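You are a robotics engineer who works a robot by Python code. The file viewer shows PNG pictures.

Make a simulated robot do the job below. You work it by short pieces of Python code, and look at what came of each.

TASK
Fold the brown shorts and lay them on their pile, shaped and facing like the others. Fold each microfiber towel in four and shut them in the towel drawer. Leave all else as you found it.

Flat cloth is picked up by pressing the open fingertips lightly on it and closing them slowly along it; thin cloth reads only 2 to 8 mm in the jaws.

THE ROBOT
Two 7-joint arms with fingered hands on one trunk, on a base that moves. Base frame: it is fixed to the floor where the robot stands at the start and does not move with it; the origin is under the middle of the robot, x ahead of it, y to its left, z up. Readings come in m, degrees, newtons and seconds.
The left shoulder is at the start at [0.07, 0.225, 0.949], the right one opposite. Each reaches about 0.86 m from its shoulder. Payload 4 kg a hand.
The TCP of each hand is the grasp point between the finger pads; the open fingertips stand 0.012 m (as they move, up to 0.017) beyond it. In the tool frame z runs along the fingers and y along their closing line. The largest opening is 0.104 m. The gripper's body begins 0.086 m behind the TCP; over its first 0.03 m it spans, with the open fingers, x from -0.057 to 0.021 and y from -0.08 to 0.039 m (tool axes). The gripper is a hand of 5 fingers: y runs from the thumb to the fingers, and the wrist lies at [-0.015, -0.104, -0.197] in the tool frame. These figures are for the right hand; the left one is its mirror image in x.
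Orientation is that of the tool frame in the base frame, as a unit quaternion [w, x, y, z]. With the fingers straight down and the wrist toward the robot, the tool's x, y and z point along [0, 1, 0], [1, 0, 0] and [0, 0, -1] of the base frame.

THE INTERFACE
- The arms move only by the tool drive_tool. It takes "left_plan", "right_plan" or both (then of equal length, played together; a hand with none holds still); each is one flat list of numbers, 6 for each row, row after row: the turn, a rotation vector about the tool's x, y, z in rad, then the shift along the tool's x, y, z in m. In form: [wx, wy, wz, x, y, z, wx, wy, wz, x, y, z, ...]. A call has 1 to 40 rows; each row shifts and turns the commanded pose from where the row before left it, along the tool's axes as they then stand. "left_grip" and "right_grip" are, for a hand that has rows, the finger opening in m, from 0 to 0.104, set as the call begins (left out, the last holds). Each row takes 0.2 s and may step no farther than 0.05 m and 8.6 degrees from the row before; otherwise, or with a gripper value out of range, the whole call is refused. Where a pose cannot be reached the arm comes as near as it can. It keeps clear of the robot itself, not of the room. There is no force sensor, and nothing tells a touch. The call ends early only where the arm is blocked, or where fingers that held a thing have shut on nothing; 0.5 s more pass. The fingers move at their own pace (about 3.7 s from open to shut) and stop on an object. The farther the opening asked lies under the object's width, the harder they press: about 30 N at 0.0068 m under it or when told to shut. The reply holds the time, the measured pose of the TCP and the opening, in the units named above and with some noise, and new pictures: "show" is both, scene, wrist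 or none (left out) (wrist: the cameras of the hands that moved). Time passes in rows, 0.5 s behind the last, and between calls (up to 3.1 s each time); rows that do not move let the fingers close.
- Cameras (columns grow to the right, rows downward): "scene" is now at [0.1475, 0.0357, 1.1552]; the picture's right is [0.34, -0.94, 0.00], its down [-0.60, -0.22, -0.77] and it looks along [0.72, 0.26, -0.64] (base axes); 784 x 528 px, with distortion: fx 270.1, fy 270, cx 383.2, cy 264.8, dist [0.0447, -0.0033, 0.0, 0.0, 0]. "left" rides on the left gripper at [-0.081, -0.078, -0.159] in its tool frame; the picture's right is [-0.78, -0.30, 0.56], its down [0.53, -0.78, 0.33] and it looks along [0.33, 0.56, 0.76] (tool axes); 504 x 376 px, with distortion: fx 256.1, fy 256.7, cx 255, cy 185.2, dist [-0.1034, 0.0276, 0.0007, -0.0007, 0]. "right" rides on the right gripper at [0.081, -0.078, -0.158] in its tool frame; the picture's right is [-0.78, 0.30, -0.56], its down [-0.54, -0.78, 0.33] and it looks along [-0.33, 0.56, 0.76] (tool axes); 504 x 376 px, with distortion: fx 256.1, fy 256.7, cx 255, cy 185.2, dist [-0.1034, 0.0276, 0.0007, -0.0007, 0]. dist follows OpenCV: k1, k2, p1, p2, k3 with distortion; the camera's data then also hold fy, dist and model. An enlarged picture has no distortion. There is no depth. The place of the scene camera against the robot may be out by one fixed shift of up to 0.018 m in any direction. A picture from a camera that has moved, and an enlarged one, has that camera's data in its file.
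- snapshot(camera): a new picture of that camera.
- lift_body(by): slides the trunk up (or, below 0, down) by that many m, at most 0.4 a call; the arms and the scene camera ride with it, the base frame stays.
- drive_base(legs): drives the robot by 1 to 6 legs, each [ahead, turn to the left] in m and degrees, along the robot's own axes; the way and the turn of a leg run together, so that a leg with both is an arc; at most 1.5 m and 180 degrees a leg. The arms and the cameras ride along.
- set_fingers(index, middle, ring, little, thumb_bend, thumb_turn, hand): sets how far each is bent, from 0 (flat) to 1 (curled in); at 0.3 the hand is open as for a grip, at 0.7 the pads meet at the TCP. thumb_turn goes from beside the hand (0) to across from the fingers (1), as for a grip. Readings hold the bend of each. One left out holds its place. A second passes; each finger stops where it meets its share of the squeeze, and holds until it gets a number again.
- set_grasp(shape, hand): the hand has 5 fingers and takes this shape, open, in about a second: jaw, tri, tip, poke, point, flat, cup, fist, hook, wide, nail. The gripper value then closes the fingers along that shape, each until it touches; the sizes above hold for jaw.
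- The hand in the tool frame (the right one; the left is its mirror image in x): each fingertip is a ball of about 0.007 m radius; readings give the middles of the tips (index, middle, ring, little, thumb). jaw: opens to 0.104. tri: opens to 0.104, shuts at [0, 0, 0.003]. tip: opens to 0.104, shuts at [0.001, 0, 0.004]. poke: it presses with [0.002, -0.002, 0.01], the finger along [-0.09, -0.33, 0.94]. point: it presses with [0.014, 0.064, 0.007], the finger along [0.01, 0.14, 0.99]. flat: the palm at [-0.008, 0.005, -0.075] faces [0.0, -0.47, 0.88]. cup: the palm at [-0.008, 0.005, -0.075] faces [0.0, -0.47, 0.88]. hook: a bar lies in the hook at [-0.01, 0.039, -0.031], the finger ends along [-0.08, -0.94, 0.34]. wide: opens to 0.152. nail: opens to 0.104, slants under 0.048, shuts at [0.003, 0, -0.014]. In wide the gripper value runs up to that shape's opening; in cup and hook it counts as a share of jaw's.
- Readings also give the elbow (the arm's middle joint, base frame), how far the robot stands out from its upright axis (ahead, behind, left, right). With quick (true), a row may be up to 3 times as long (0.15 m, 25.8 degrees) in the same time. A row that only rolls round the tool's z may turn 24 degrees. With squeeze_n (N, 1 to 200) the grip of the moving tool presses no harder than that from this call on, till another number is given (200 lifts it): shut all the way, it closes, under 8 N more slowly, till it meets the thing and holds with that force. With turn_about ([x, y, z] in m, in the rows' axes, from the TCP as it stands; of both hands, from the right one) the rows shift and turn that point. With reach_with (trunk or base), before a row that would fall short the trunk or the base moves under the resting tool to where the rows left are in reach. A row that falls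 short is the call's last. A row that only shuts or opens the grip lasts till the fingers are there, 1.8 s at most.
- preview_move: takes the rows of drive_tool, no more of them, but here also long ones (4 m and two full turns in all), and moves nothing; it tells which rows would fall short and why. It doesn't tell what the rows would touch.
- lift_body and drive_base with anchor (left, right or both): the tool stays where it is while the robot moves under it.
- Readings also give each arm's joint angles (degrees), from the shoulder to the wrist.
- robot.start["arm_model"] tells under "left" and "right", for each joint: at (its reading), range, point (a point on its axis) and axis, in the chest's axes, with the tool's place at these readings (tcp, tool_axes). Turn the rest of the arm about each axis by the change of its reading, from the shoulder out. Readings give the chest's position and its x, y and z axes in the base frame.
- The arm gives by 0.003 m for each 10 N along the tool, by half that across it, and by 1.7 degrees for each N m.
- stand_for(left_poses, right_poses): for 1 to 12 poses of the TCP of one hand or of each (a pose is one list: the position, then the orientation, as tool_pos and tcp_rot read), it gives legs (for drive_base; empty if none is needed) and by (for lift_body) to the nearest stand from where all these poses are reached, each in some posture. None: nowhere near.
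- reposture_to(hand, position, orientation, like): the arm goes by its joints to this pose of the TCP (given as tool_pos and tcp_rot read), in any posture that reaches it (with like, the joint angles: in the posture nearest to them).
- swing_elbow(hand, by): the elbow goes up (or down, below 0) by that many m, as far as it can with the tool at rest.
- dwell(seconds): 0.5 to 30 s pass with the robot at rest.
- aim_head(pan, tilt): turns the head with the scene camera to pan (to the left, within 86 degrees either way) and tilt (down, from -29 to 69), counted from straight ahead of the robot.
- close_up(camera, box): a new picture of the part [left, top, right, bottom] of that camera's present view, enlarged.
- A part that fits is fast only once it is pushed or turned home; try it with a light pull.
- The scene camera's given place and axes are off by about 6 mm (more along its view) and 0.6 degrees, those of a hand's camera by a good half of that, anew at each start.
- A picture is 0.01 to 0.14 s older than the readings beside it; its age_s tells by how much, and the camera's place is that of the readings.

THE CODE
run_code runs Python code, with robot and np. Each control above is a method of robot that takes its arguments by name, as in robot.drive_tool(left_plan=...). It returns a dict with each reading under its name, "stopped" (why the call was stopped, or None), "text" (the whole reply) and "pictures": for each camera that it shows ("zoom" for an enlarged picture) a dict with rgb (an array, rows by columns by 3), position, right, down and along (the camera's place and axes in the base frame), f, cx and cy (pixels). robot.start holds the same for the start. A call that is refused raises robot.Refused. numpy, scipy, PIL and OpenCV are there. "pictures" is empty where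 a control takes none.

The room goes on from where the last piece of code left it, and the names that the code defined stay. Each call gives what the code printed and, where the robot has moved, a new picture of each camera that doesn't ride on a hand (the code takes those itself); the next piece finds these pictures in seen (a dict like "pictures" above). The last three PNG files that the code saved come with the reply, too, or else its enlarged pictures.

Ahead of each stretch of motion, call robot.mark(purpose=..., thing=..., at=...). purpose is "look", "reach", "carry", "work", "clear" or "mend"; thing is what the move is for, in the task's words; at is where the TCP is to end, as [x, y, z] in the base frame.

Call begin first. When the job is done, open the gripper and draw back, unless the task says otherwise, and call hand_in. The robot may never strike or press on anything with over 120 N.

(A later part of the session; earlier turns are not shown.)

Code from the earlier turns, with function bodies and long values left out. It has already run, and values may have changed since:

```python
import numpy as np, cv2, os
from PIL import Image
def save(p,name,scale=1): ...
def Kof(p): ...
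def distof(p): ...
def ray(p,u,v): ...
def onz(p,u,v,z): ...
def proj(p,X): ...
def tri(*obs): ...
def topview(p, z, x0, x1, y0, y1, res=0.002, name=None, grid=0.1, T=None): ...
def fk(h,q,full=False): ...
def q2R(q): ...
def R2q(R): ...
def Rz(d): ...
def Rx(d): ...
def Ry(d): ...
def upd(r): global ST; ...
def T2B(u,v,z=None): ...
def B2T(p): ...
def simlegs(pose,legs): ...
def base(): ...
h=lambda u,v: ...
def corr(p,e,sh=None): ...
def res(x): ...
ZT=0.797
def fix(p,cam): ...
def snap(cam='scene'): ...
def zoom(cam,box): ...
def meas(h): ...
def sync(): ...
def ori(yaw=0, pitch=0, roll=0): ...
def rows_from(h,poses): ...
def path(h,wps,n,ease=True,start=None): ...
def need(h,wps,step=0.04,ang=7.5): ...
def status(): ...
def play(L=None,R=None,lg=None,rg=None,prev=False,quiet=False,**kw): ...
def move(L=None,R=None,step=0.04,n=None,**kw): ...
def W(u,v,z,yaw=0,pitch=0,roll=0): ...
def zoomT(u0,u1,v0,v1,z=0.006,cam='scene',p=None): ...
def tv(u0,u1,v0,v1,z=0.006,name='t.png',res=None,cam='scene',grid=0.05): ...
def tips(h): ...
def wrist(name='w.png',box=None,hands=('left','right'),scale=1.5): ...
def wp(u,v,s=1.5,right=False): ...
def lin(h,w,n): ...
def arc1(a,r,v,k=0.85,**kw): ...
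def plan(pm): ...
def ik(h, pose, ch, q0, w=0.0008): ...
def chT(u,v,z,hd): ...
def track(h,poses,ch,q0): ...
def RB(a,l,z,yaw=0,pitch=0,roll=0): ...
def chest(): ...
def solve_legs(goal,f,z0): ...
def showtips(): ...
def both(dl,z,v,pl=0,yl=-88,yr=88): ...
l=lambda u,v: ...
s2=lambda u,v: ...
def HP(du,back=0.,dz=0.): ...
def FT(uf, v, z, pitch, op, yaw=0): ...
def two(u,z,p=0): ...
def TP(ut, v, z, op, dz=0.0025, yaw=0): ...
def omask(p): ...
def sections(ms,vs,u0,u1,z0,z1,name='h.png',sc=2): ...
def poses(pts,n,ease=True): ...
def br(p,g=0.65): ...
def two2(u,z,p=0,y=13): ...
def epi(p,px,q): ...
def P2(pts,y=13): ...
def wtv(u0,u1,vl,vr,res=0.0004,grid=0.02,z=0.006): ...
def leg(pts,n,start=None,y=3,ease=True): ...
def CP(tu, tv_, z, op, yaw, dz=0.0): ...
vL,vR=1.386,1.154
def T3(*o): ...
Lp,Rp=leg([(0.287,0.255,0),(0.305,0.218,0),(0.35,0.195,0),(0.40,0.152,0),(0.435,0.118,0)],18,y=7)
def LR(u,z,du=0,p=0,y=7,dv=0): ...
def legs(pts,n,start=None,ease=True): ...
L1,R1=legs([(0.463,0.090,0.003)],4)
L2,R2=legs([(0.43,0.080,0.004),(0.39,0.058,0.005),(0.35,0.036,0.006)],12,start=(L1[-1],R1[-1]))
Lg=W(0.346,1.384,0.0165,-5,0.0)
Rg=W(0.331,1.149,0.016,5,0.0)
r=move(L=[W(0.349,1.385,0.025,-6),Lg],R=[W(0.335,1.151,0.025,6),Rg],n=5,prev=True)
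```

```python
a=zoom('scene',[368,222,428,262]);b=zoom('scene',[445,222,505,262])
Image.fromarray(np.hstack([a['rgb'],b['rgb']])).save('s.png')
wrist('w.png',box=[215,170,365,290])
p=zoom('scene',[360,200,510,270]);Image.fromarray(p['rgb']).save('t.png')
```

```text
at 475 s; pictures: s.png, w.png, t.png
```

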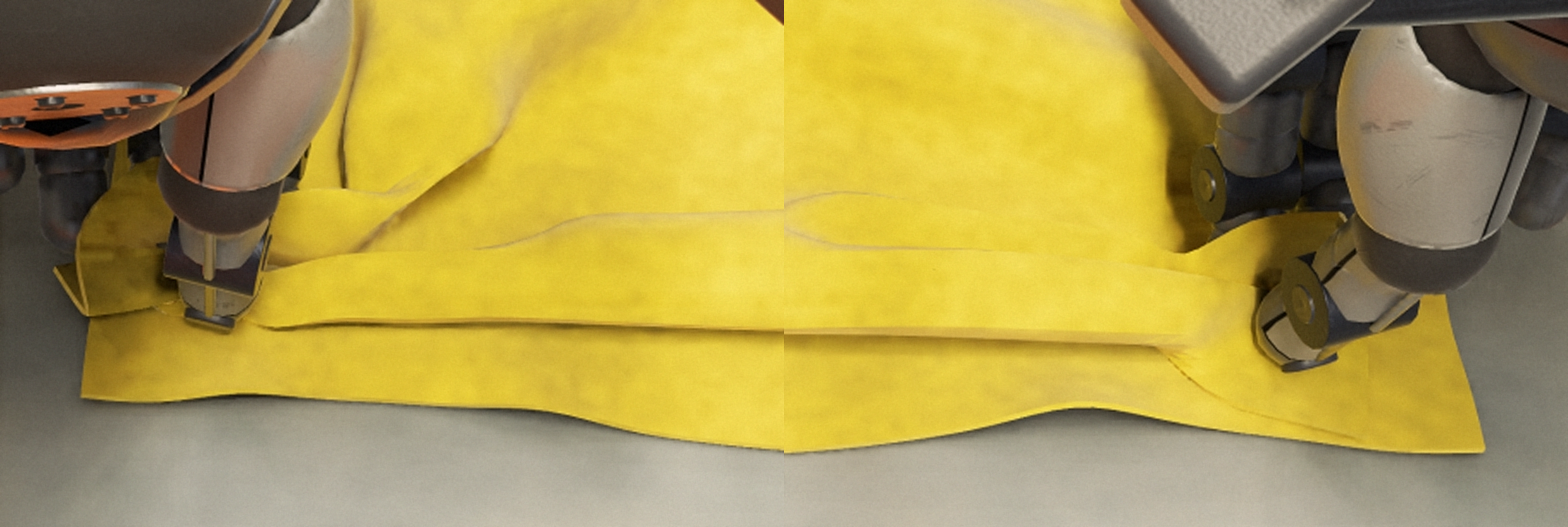

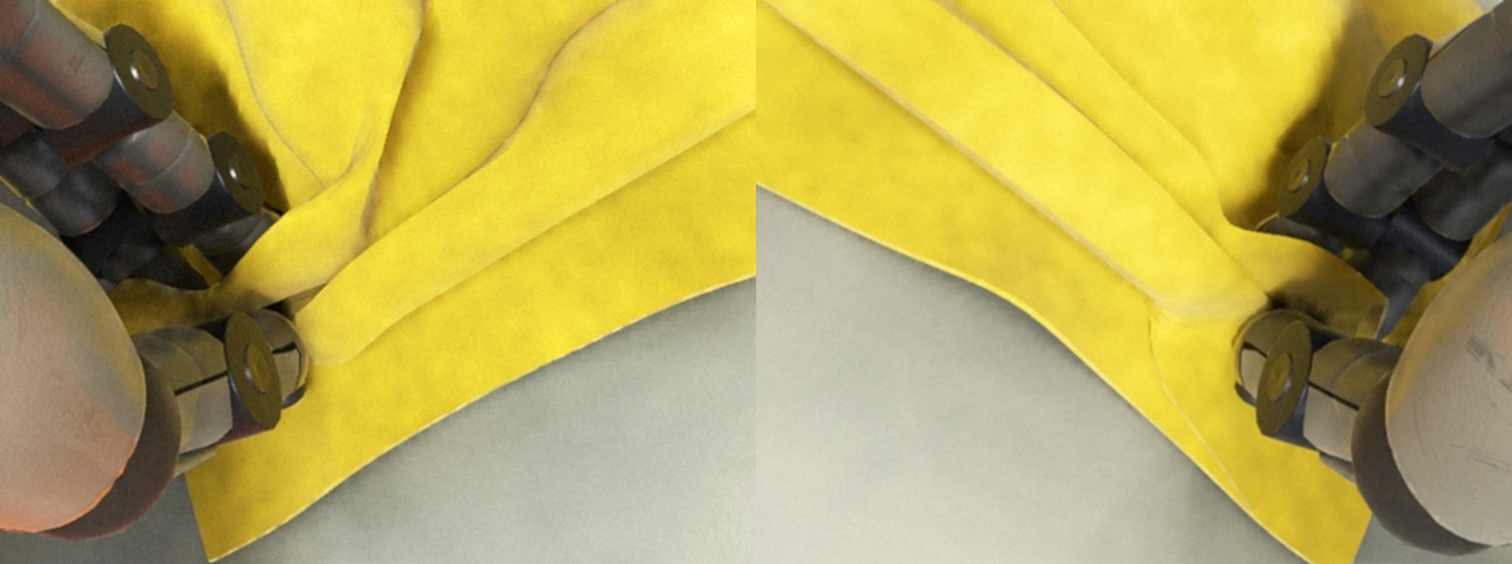

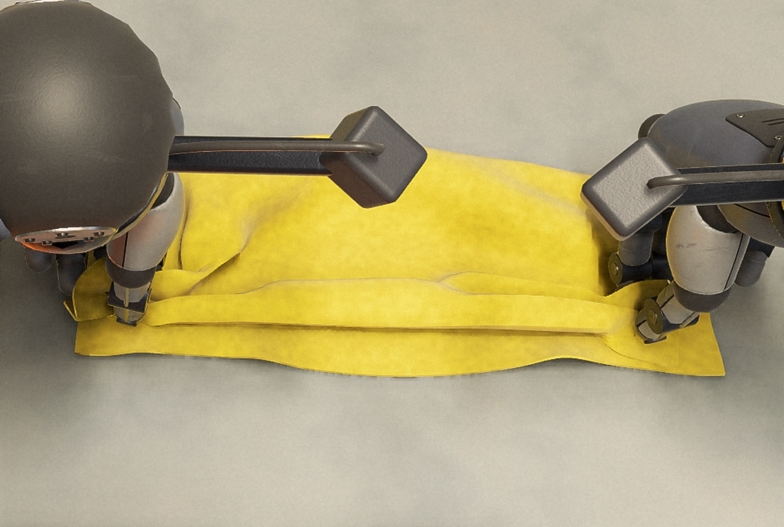

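```python
Lg=W(0.341,1.385,0.0165,-5,0.0);Rg=W(0.330,1.148,0.016,5,0.0)
Lw=[W(0.345,1.385,0.040,-5),W(0.320,1.385,0.042,-5)];Rw=[W(0.331,1.149,0.040,5),W(0.308,1.149,0.042,5)]
L1=path('left',Lw,7);R1=path('right',Rw,7)
r=play(L1,R1,prev=True)
if 'every row is in reach' in r['text']:
    robot.mark(purpose='mend',thing='yellow microfiber towel',at=[float(x) for x in Rg[0]])
    play(L1,R1)
    tv(0.24,0.52,1.08,1.46,grid=0.02)
    wtv(0.25,0.48,(1.27,1.45),(1.09,1.27),res=0.0003)
```

```text
every row is in reach
left fingertips at the last pose, as now bent (base frame): [[0.784, 1.365, 0.834], [0.783, 1.382, 0.835], [0.777, 1.399, 0.838], [0.778, 1.414, 0.85], [0.768, 1.37, 0.835]]
right fingertips at the last pose, as now bent (base frame): [[0.806, 1.143, 0.835], [0.809, 1.126, 0.835], [0.807, 1.109, 0.839], [0.814, 1.096, 0.851], [0.791, 1.134, 0.836]]
left T [0.32   1.3853 0.8379] err [ 0.      0.0003 -0.0011] ang 0.3 open 0.0 bend [0.7, 0.71, 0.72, 0.72, 0.7, 1.0] q [74.7, 20.6, -91.0, 104.0, 37.7, -81.6, 83.8] elb [0.1701 1.7166 1.055 ]
right T [0.3076 1.1486 0.8387] err [-0.0004 -0.0004 -0.0003] ang 0.3 open 0.0015 bend [0.69, 0.7, 0.71, 0.71, 0.68, 1.0] q [78.4, 62.9, -95.7, 117.5, 44.4, -57.2, 63.3] elb [0.0151 0.8862 1.103 ]
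t 476.4 stopped None base [-0.2101  1.4     1.1384] hdg -1.2
at 476 s; pictures: scene, t.png, w.png
```

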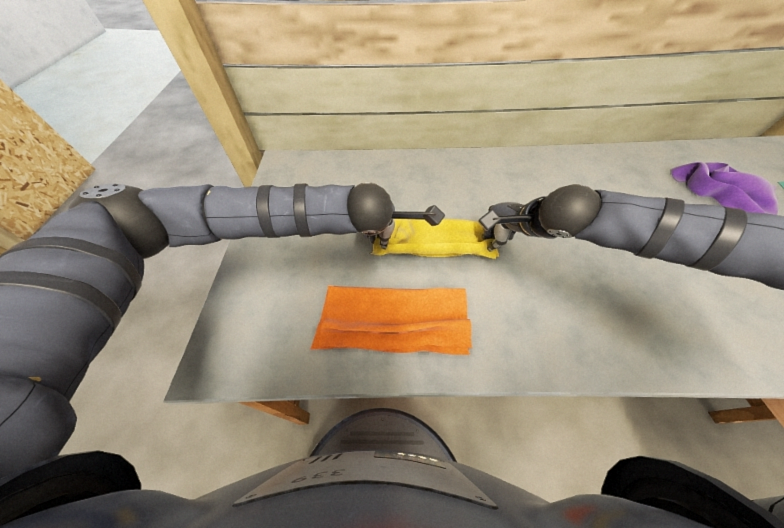

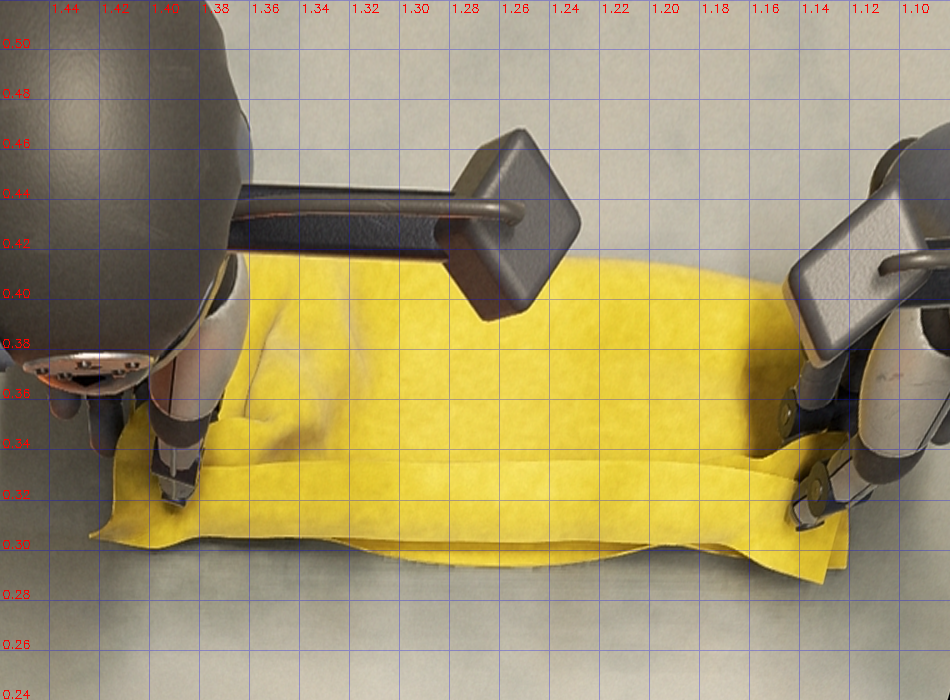

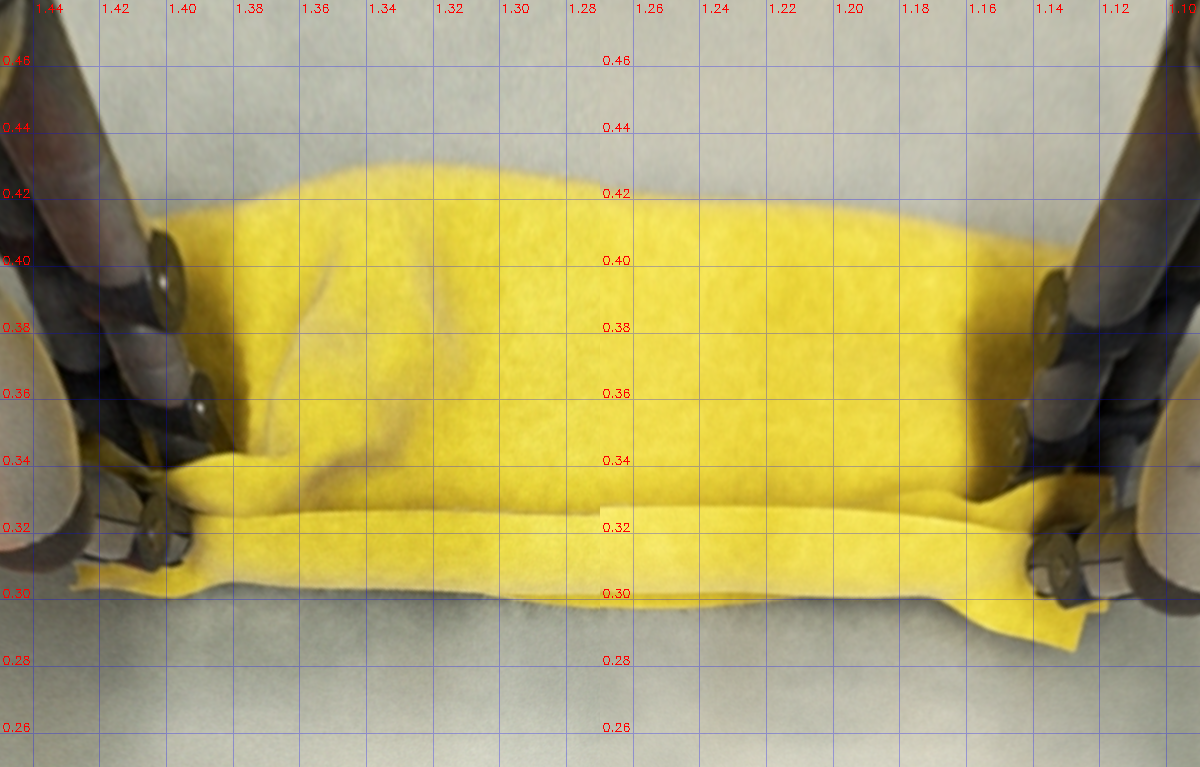

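```python
Lg=W(0.340,1.384,0.0165,-5,0.0);Rg=W(0.327,1.147,0.016,5,0.0)
Lw=[W(0.320,1.385,0.031,-5),W(0.332,1.385,0.023,-5),Lg];Rw=[W(0.308,1.149,0.031,5),W(0.320,1.148,0.023,5),Rg]
L1=path('left',Lw,7);R1=path('right',Rw,7)
play(L1,R1);showtips()
tv(0.24,0.52,1.08,1.46,grid=0.02)
wtv(0.25,0.48,(1.27,1.45),(1.09,1.27),res=0.0003)
a=zoom('scene',[368,222,428,262]);b=zoom('scene',[445,222,505,262])
Image.fromarray(np.hstack([a['rgb'],b['rgb']])).save('s.png')
```

```text
left T [0.3387 1.3839 0.8145] err [-0.0013 -0.0001  0.001 ] ang 0.4 open 0.0 bend [0.7, 0.71, 0.72, 0.72, 0.7, 1.0] q [73.4, 19.4, -92.6, 98.3, 36.4, -76.9, 82.4] elb [0.1691 1.7097 1.047 ]
right T [0.3265 1.1474 0.8141] err [-0.0005  0.0004  0.0011] ang 0.3 open 0.0015 bend [0.69, 0.7, 0.71, 0.71, 0.68, 1.0] q [75.7, 59.9, -96.1, 111.6, 42.8, -53.6, 62.6] elb [0.0276 0.8955 1.092 ]
t 478.1 stopped None base [-0.211   1.4003  1.1391] hdg -1.2
left [[0.3433 1.3772 0.0058]
 [0.3445 1.3938 0.0074]
 [0.3409 1.4111 0.0102]
 [0.3278 1.3848 0.0074]] [[-0.0063, 0.0051, 0.0047], [0.0103, 0.0049, 0.0031], [0.0272, -0.0001, 0.0001], [0.0431, 0.0028, -0.0117], [-0.0001, -0.0109, 0.0031]]
right [[0.3332 1.1539 0.0058]
 [0.3334 1.1368 0.0055]
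 [0.3298 1.1193 0.0096]
 [0.3176 1.146  0.0068]] [[0.0059, 0.0072, 0.0043], [-0.0112, 0.0059, 0.0046], [-0.0282, 0.0007, 0.0004], [-0.0423, 0.0038, -0.0119], [-0.0006, -0.009, 0.0033]]
at 478 s; pictures: scene, t.png, w.png, s.png
```

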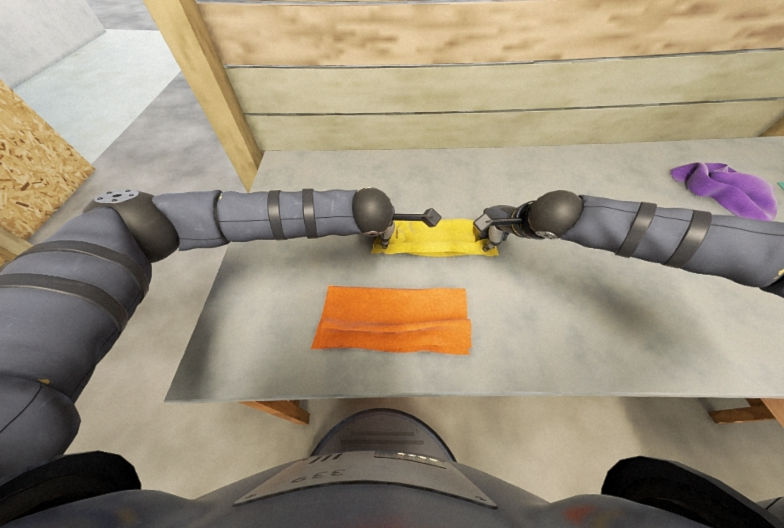

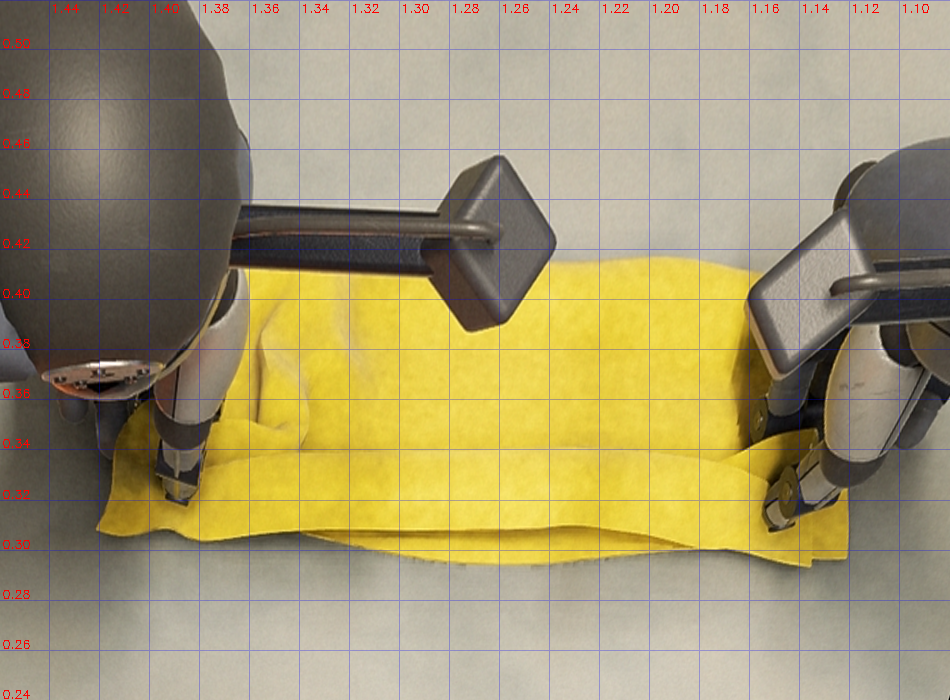

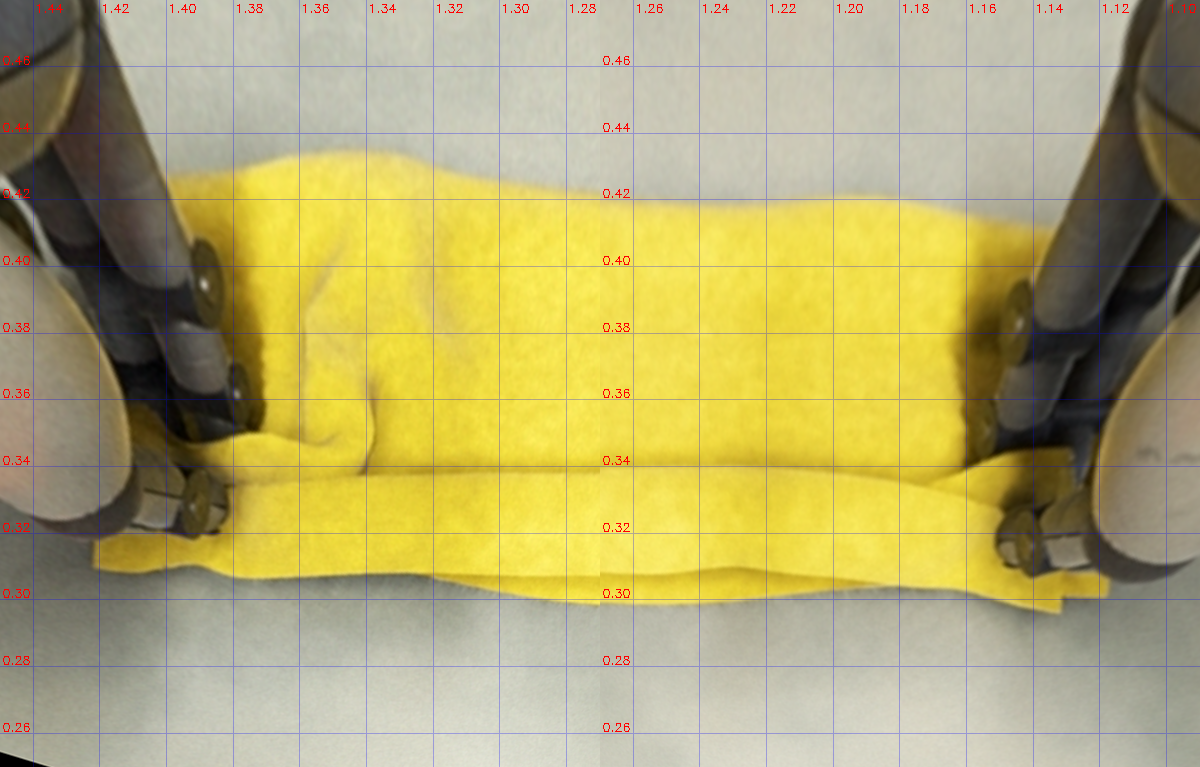

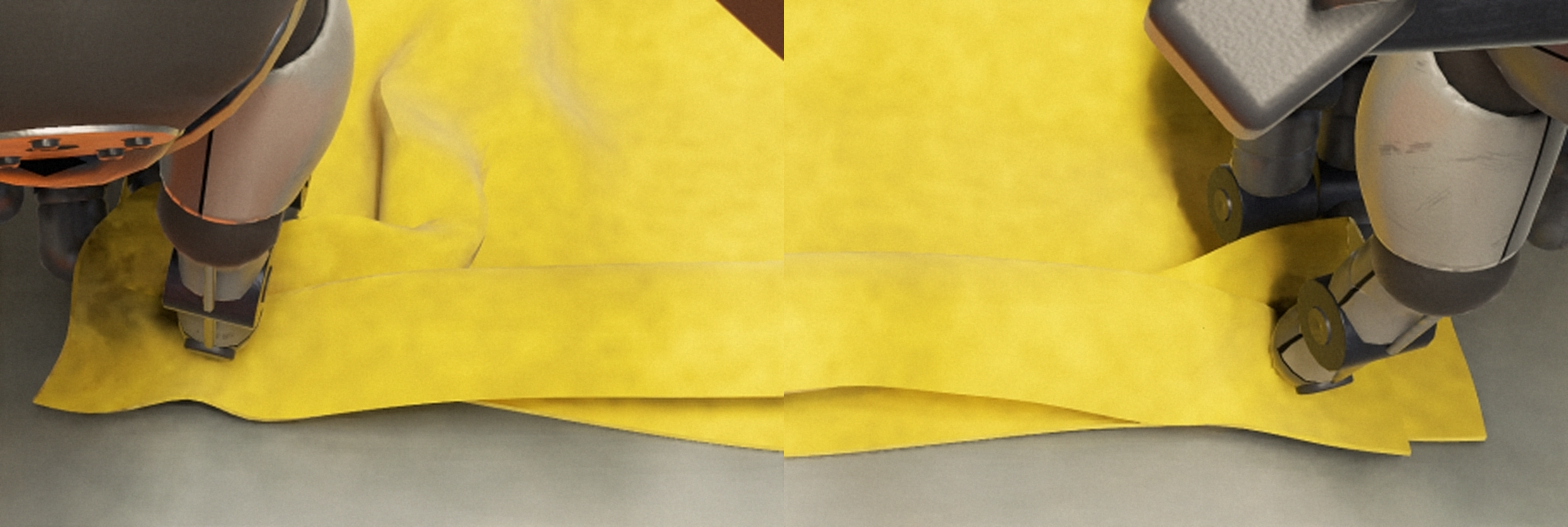

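```python
robot.mark(purpose='work',thing='yellow microfiber towel',at=[float(x) for x in Rg[0]])
Lg=W(0.340,1.384,0.0155,-5,0.8);Rg=W(0.327,1.147,0.0152,5,0.8)
play([Lg],[Rg],quiet=True)
def fing(b,hands=('left','right'),**kw):
    if len(hands)==2:
        try:
            return upd(robot.set_fingers(index=b,middle=b,ring=b,little=b,hand='both',**kw))
        except robot.Refused as e: print('both refused',str(e)[:100])
    for h in hands: r=upd(robot.set_fingers(index=b,middle=b,ring=b,little=b,hand=h,**kw))
    return r
r=fing(0.45);status();showtips()
tv(0.24,0.52,1.08,1.46,grid=0.02)
wtv(0.25,0.48,(1.27,1.45),(1.09,1.27),res=0.0003)
wrist('s.png')
```

```text
both refused name a hand and at least one of index, middle, ring, little, thumb_bend, thumb_turn, and nothing els
left T [0.339  1.3837 0.8132] err [-0.001  -0.0003  0.0007] ang 0.3 open 0.0329 bend [0.46, 0.45, 0.45, 0.45, 0.7, 1.0] q [73.2, 19.5, -92.8, 98.5, 35.5, -76.8, 82.8] elb [0.1693 1.7107 1.046 ]
right T [0.3266 1.1473 0.8135] err [-0.0004  0.0003  0.0013] ang 0.3 open 0.0322 bend [0.46, 0.46, 0.49, 0.45, 0.68, 1.0] q [75.4, 60.1, -96.0, 111.9, 41.6, -53.5, 63.3] elb [0.0264 0.8947 1.091 ]
t 481.6 stopped None base [-0.2109  1.4002  1.1389] hdg -1.2
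left [[0.3777 1.3748 0.0055]
 [0.3788 1.3915 0.0053]
 [0.3814 1.4077 0.0097]
 [0.3303 1.3846 0.0059]] [[-0.0055, 0.0393, 0.0042], [0.0112, 0.0389, 0.0043], [0.0276, 0.0402, -0.0001], [0.0426, 0.0417, -0.0136], [0.0002, -0.0088, 0.0032]]
right [[0.3632 1.1562 0.006 ]
 [0.3659 1.1393 0.0058]
 [0.3644 1.1239 0.0089]
 [0.3185 1.1465 0.0077]] [[0.0055, 0.0372, 0.0039], [-0.0116, 0.0383, 0.0041], [-0.0268, 0.0355, 0.001], [-0.0426, 0.0415, -0.0118], [-0.0001, -0.0082, 0.0017]]
at 482 s; pictures: scene, t.png, w.png, s.png
```

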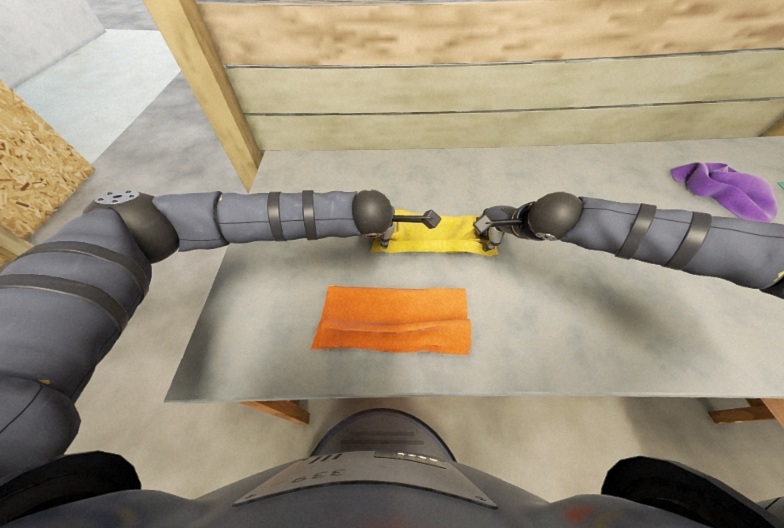

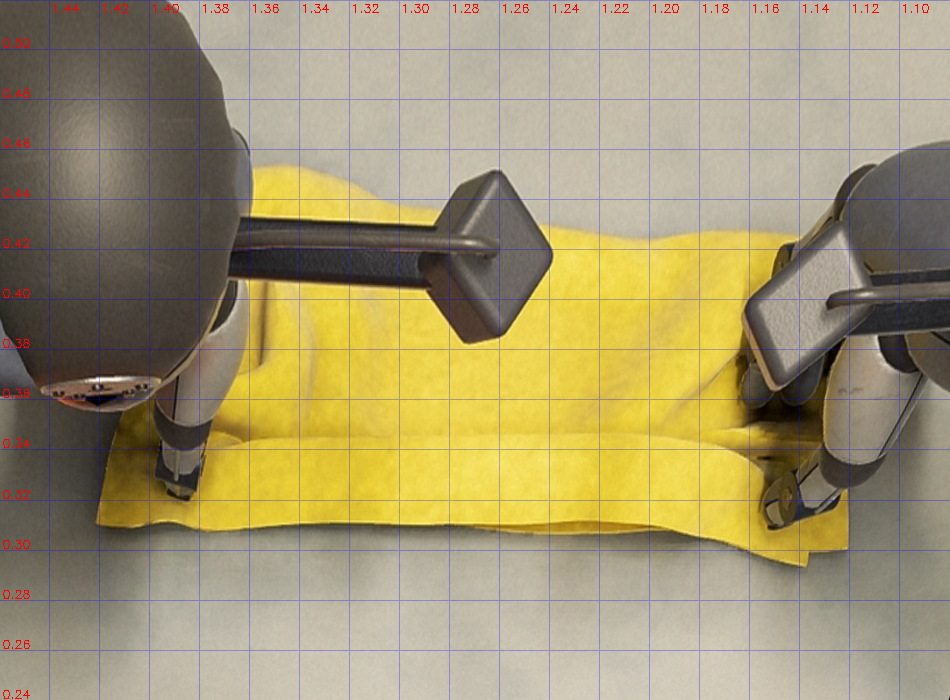

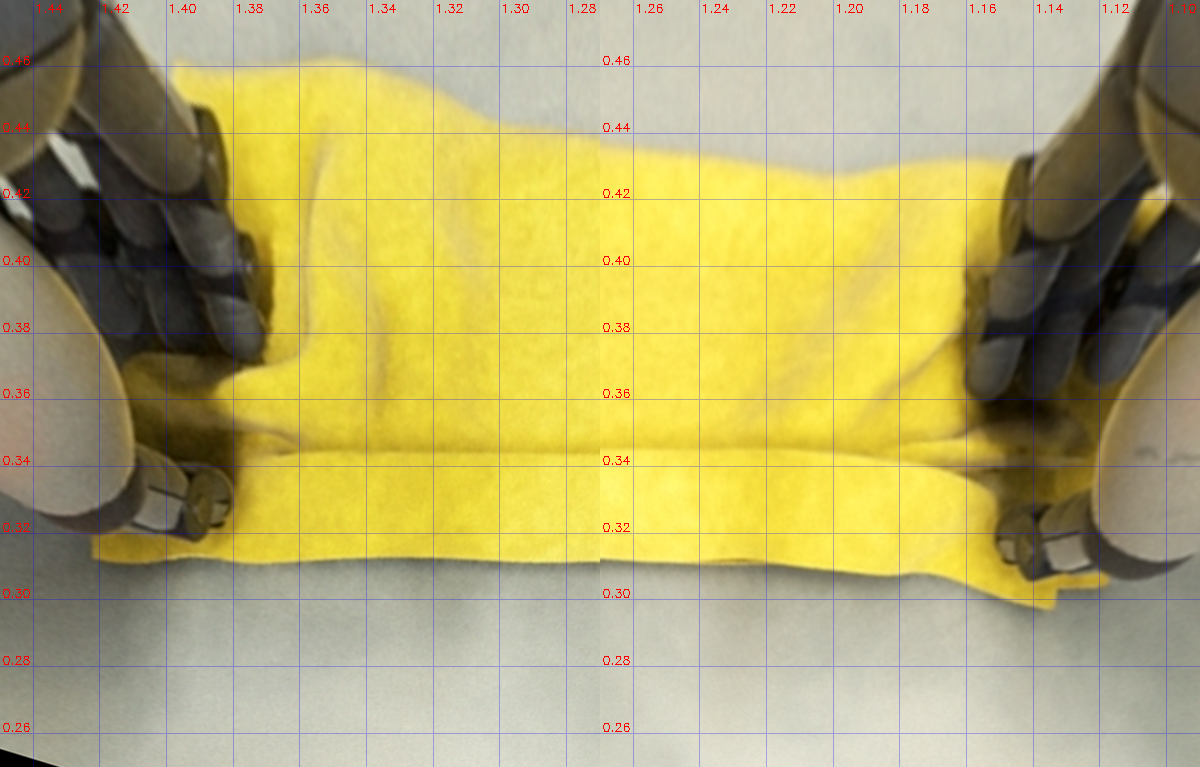

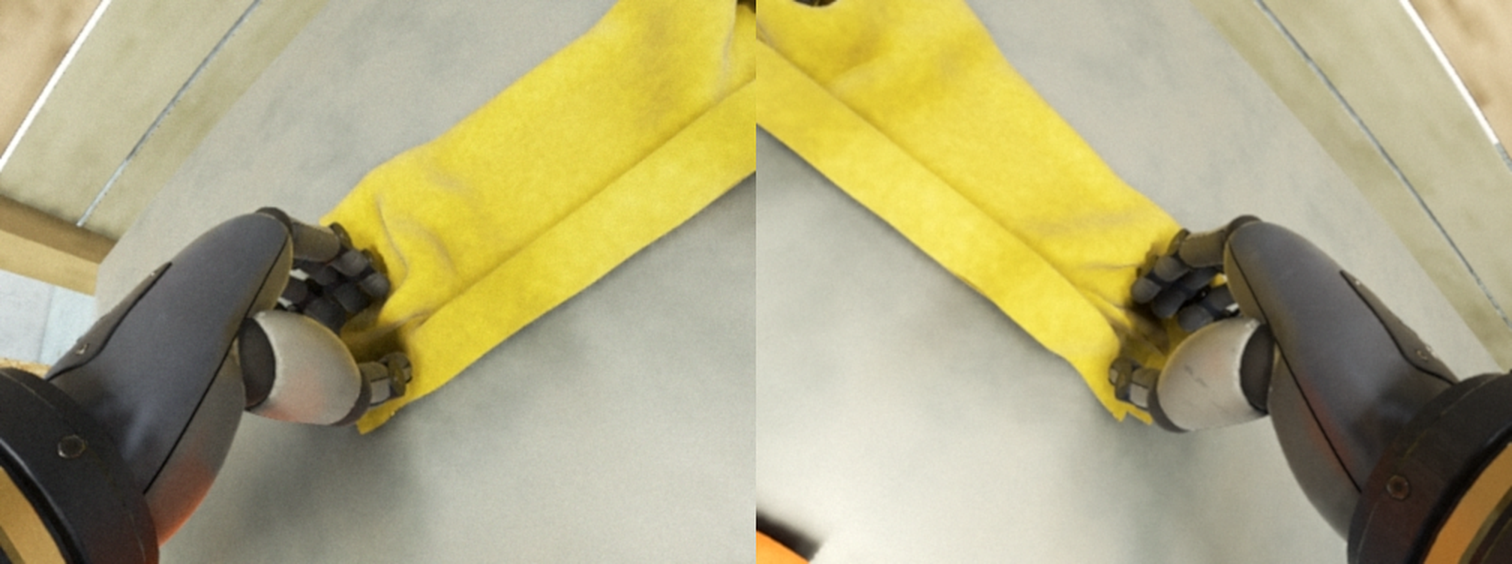

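```python
r=fing(0.30,hands=('right',));r=fing(0.33,hands=('left',));status();showtips()
tv(0.24,0.52,1.08,1.46,grid=0.02)
wtv(0.25,0.49,(1.27,1.45),(1.09,1.27),res=0.0003)
wrist('s.png')
```

```text
left T [0.3389 1.3837 0.8132] err [-0.0011 -0.0003  0.0007] ang 0.4 open 0.0456 bend [0.34, 0.33, 0.33, 0.35, 0.71, 1.0] q [73.2, 19.5, -92.8, 98.5, 35.6, -76.8, 82.8] elb [0.1693 1.7107 1.046 ]
right T [0.3266 1.1473 0.8135] err [-0.0004  0.0003  0.0013] ang 0.2 open 0.0512 bend [0.31, 0.3, 0.3, 0.3, 0.69, 1.0] q [75.4, 60.1, -96.0, 111.9, 41.7, -53.5, 63.3] elb [0.0264 0.8947 1.091 ]
t 484.1 stopped None base [-0.211   1.4002  1.1389] hdg -1.2
left [[0.3898 1.3728 0.0045]
 [0.3941 1.3896 0.005 ]
 [0.397  1.406  0.0094]
 [0.3302 1.3847 0.0059]] [[-0.0065, 0.0516, 0.0052], [0.0107, 0.0545, 0.0047], [0.0272, 0.056, 0.0002], [0.0428, 0.0537, -0.0186], [0.0002, -0.0088, 0.0032]]
right [[0.3839 1.1585 0.0064]
 [0.3857 1.142  0.0062]
 [0.3897 1.1256 0.009 ]
 [0.3185 1.1465 0.0077]] [[0.006, 0.058, 0.0038], [-0.0106, 0.0583, 0.004], [-0.0273, 0.0609, 0.0012], [-0.043, 0.0572, -0.0191], [-0.0001, -0.0082, 0.0017]]
at 484 s; pictures: scene, t.png, w.png, s.png
```

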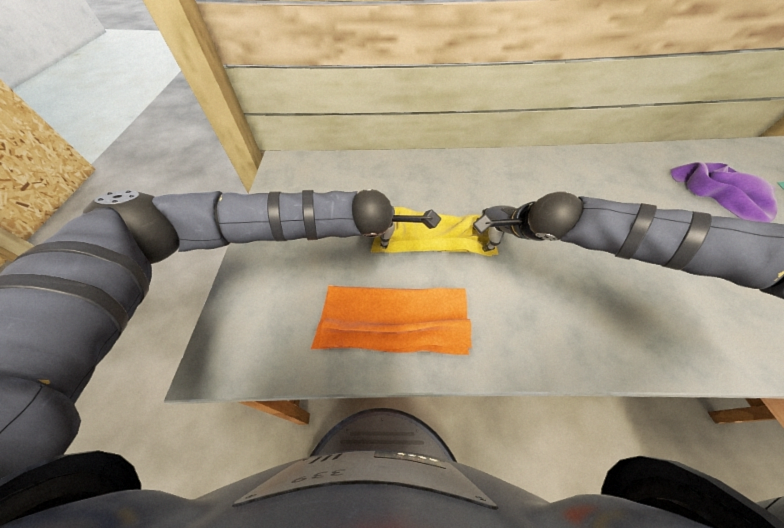

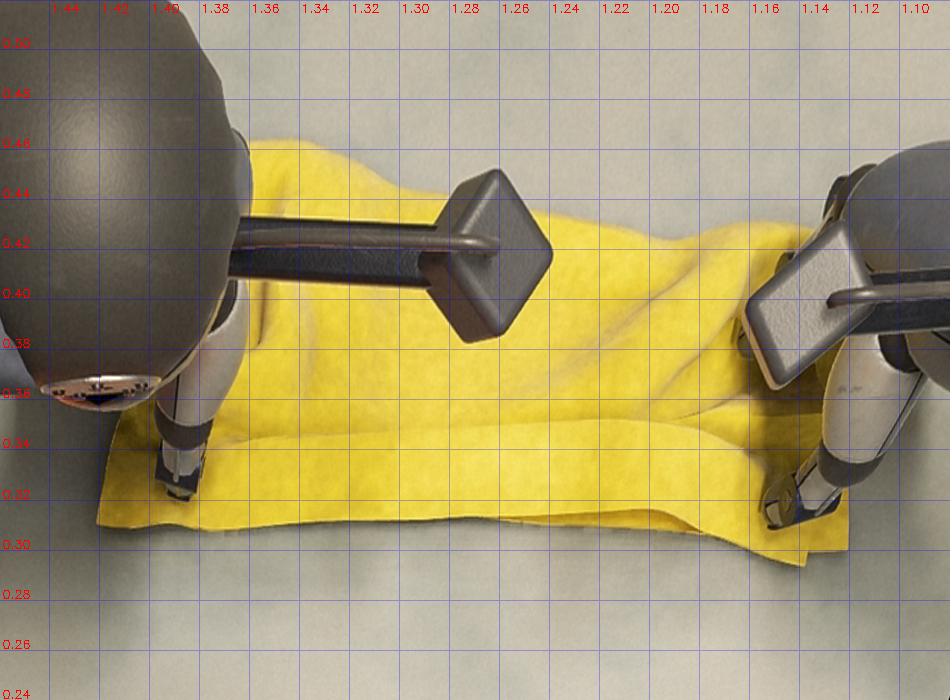

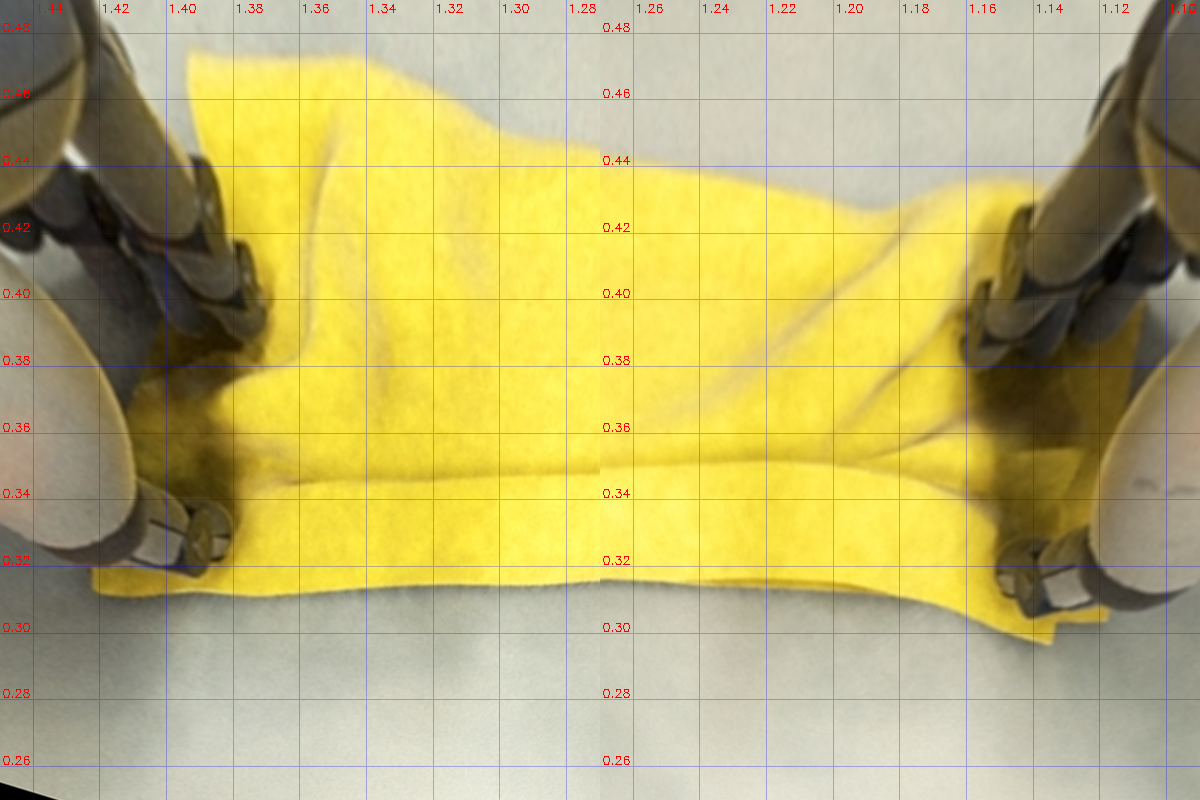

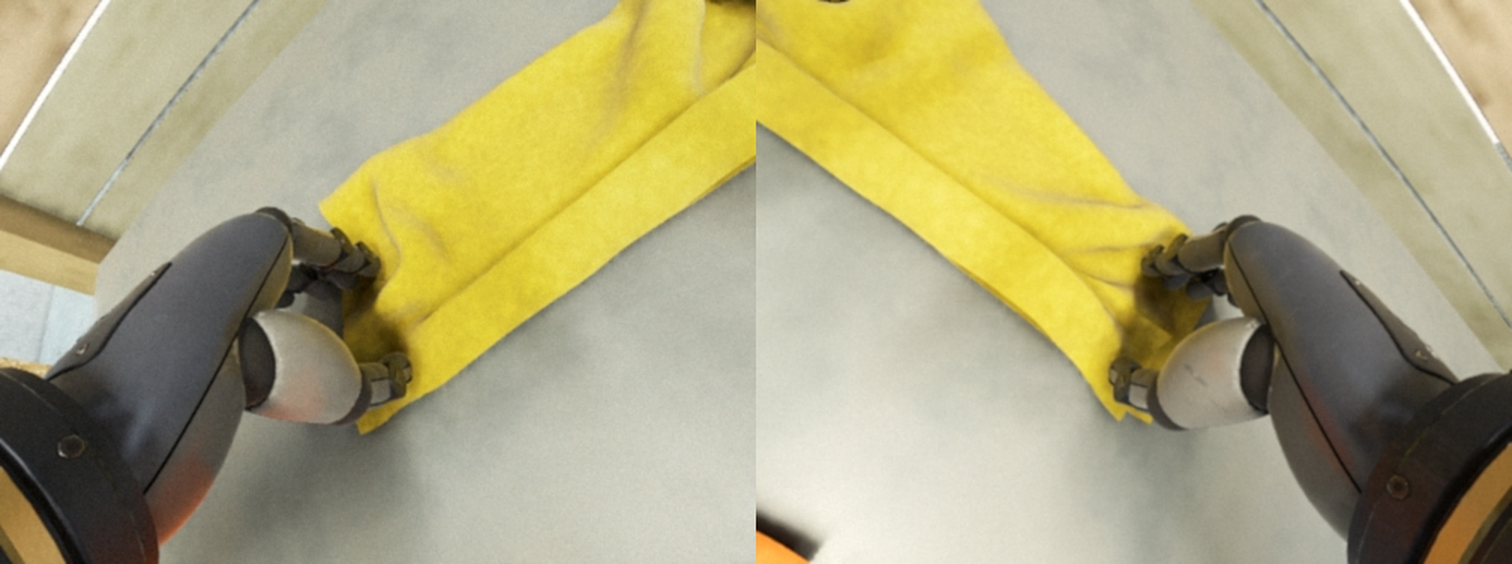

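```python
Lw=[W(0.340,1.384,0.04,-5,0.8),W(0.33,1.43,0.13,-25,0)];Rw=[W(0.327,1.147,0.04,5,0.8),W(0.33,1.11,0.13,5,0)]
r=move(L=Lw,R=Rw,n=8,prev=True)
if 'every row is in reach' in r['text']:
    robot.mark(purpose='clear',thing='yellow microfiber towel',at=[float(x) for x in Rw[-1][0]])
    move(L=Lw,R=Rw,n=8)
    tv(0.24,0.52,1.08,1.46,grid=0.02)
    wtv(0.27,0.5,(1.2,1.45),(1.09,1.3),res=0.0003)
    p=zoom('scene',[360,190,510,275]);Image.fromarray(p['rgb']).save('s.png')
```

```text
every row is in reach
left fingertips at the last pose, as now bent (base frame): [[0.833, 1.396, 0.922], [0.838, 1.412, 0.922], [0.843, 1.427, 0.926], [0.846, 1.443, 0.944], [0.773, 1.42, 0.923]]
right fingertips at the last pose, as now bent (base frame): [[0.881, 1.119, 0.924], [0.887, 1.103, 0.923], [0.892, 1.088, 0.926], [0.893, 1.071, 0.946], [0.819, 1.098, 0.925]]
left T [0.3297 1.43   0.9264] err [-0.0003  0.     -0.0006] ang 0.2 open 0.0484 bend [0.33, 0.33, 0.33, 0.35, 0.71, 1.0] q [83.7, 33.6, -85.4, 109.7, 55.3, -70.4, 56.2] elb [0.1507 1.7851 1.11  ]
right T [0.3295 1.1103 0.9271] err [-0.0005  0.0003  0.0001] ang 0.3 open 0.0512 bend [0.31, 0.3, 0.3, 0.3, 0.69, 1.0] q [89.1, 67.2, -91.8, 114.3, 61.7, -60.9, 48.9] elb [-0.0026  0.8756  1.136 ]
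t 486.5 stopped None base [-0.2103  1.4001  1.1393] hdg -1.2
at 486 s; pictures: scene, t.png, w.png, s.png
```

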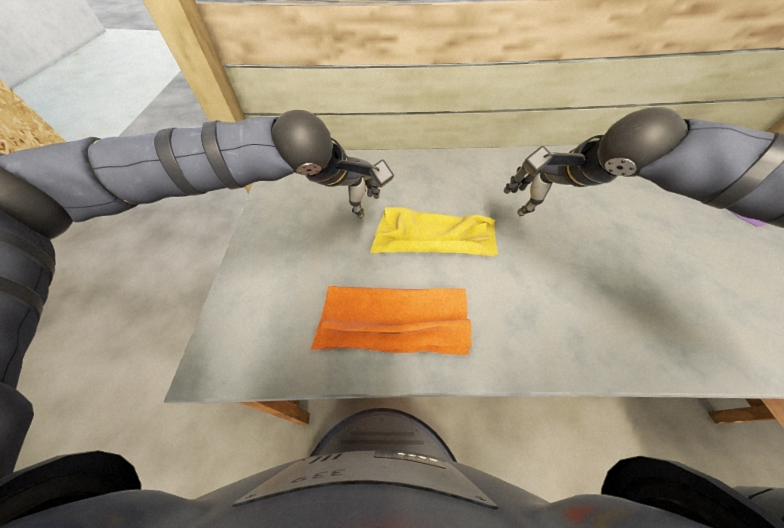

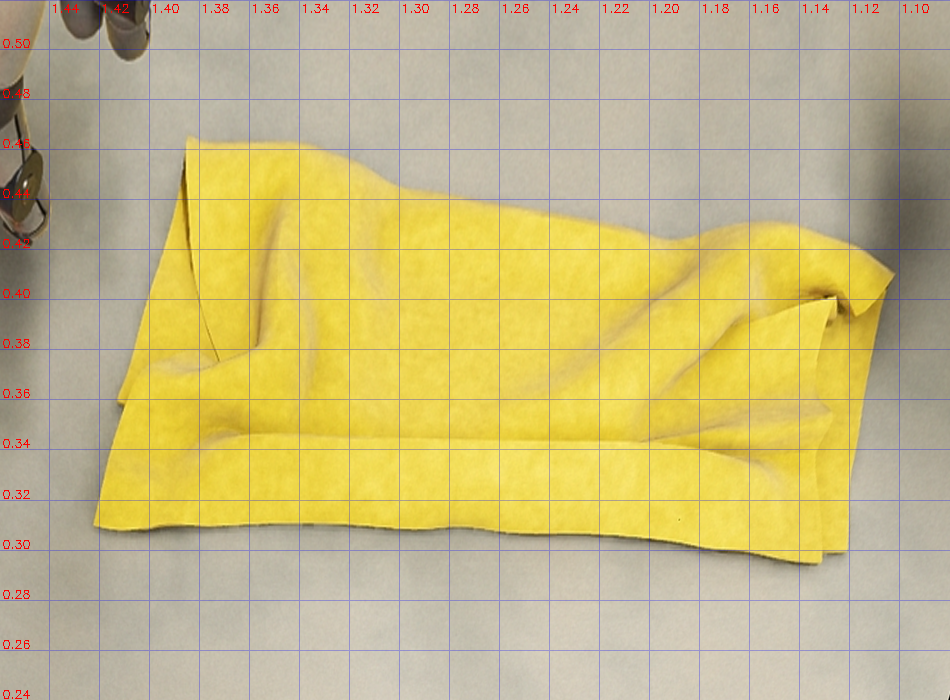

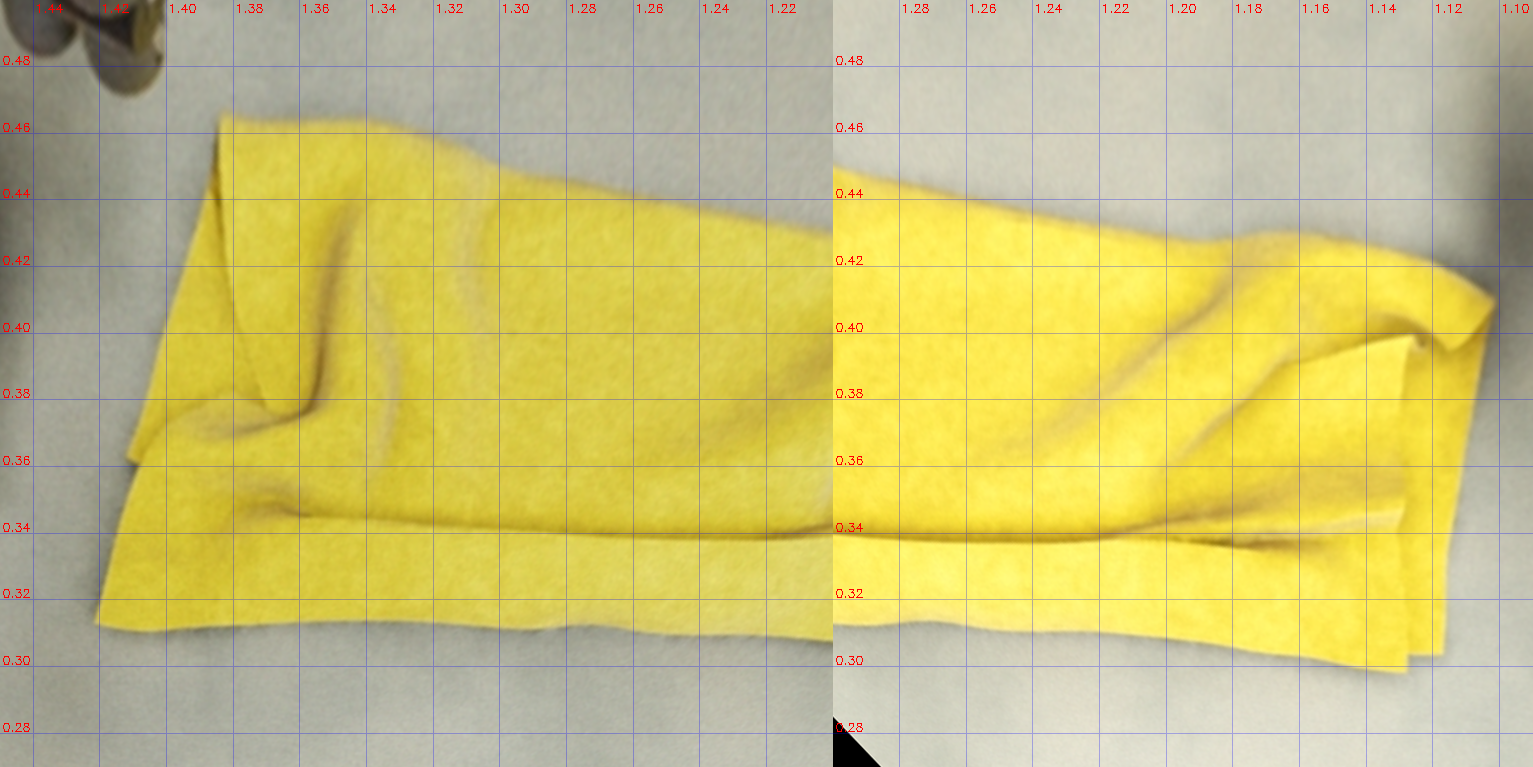

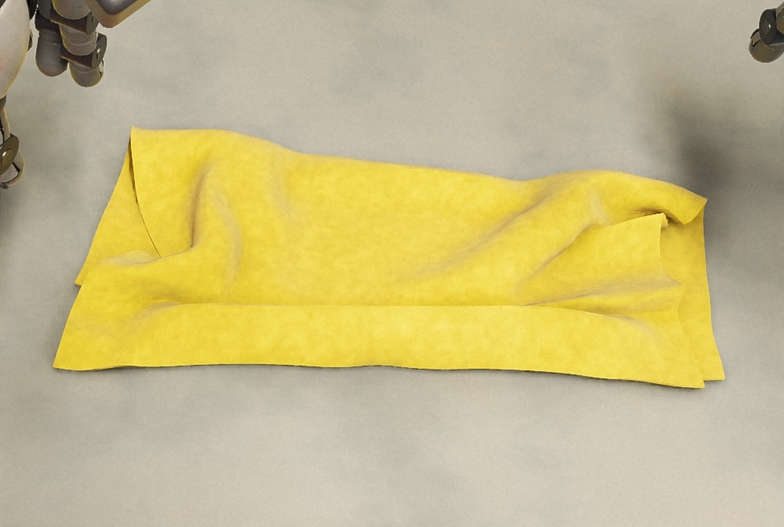

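```python
sa=zoom('scene',[364,200,424,258]);sb=zoom('scene',[448,205,508,260])
Image.fromarray(np.hstack([sa['rgb'],sb['rgb']])).save('s.png')
def zp(cam,u,v,z,half):
    p=snap(cam);x,y=proj(p,T2B(u,v,ZT+z))[:2]
    return zoom(cam,[max(0,x-half*1.34),max(0,y-half),min(503,x+half*1.34),min(375,y+half)])
la=zp('left',0.40,1.38,0.01,55);rb=zp('right',0.37,1.15,0.01,55)
Image.fromarray(np.hstack([la['rgb'],rb['rgb']])).resize((1512,564),Image.LANCZOS).save('w.png')
ra=zp('right',0.40,1.38,0.01,45);lb=zp('left',0.37,1.15,0.01,45)
Image.fromarray(np.hstack([ra['rgb'],lb['rgb']])).resize((1512,564),Image.LANCZOS).save('t.png')
```

```text
Traceback (most recent call last):
  File "code192", line 6, in <module>
    la=zp('left',0.40,1.38,0.01,55);rb=zp('right',0.37,1.15,0.01,55)
  File "code192", line 4, in zp
    p=snap(cam);x,y=proj(p,T2B(u,v,ZT+z))[:2]
                ^^^
ValueError: not enough values to unpack (expected 2, got 1)
at 486 s; pictures: s.png
```

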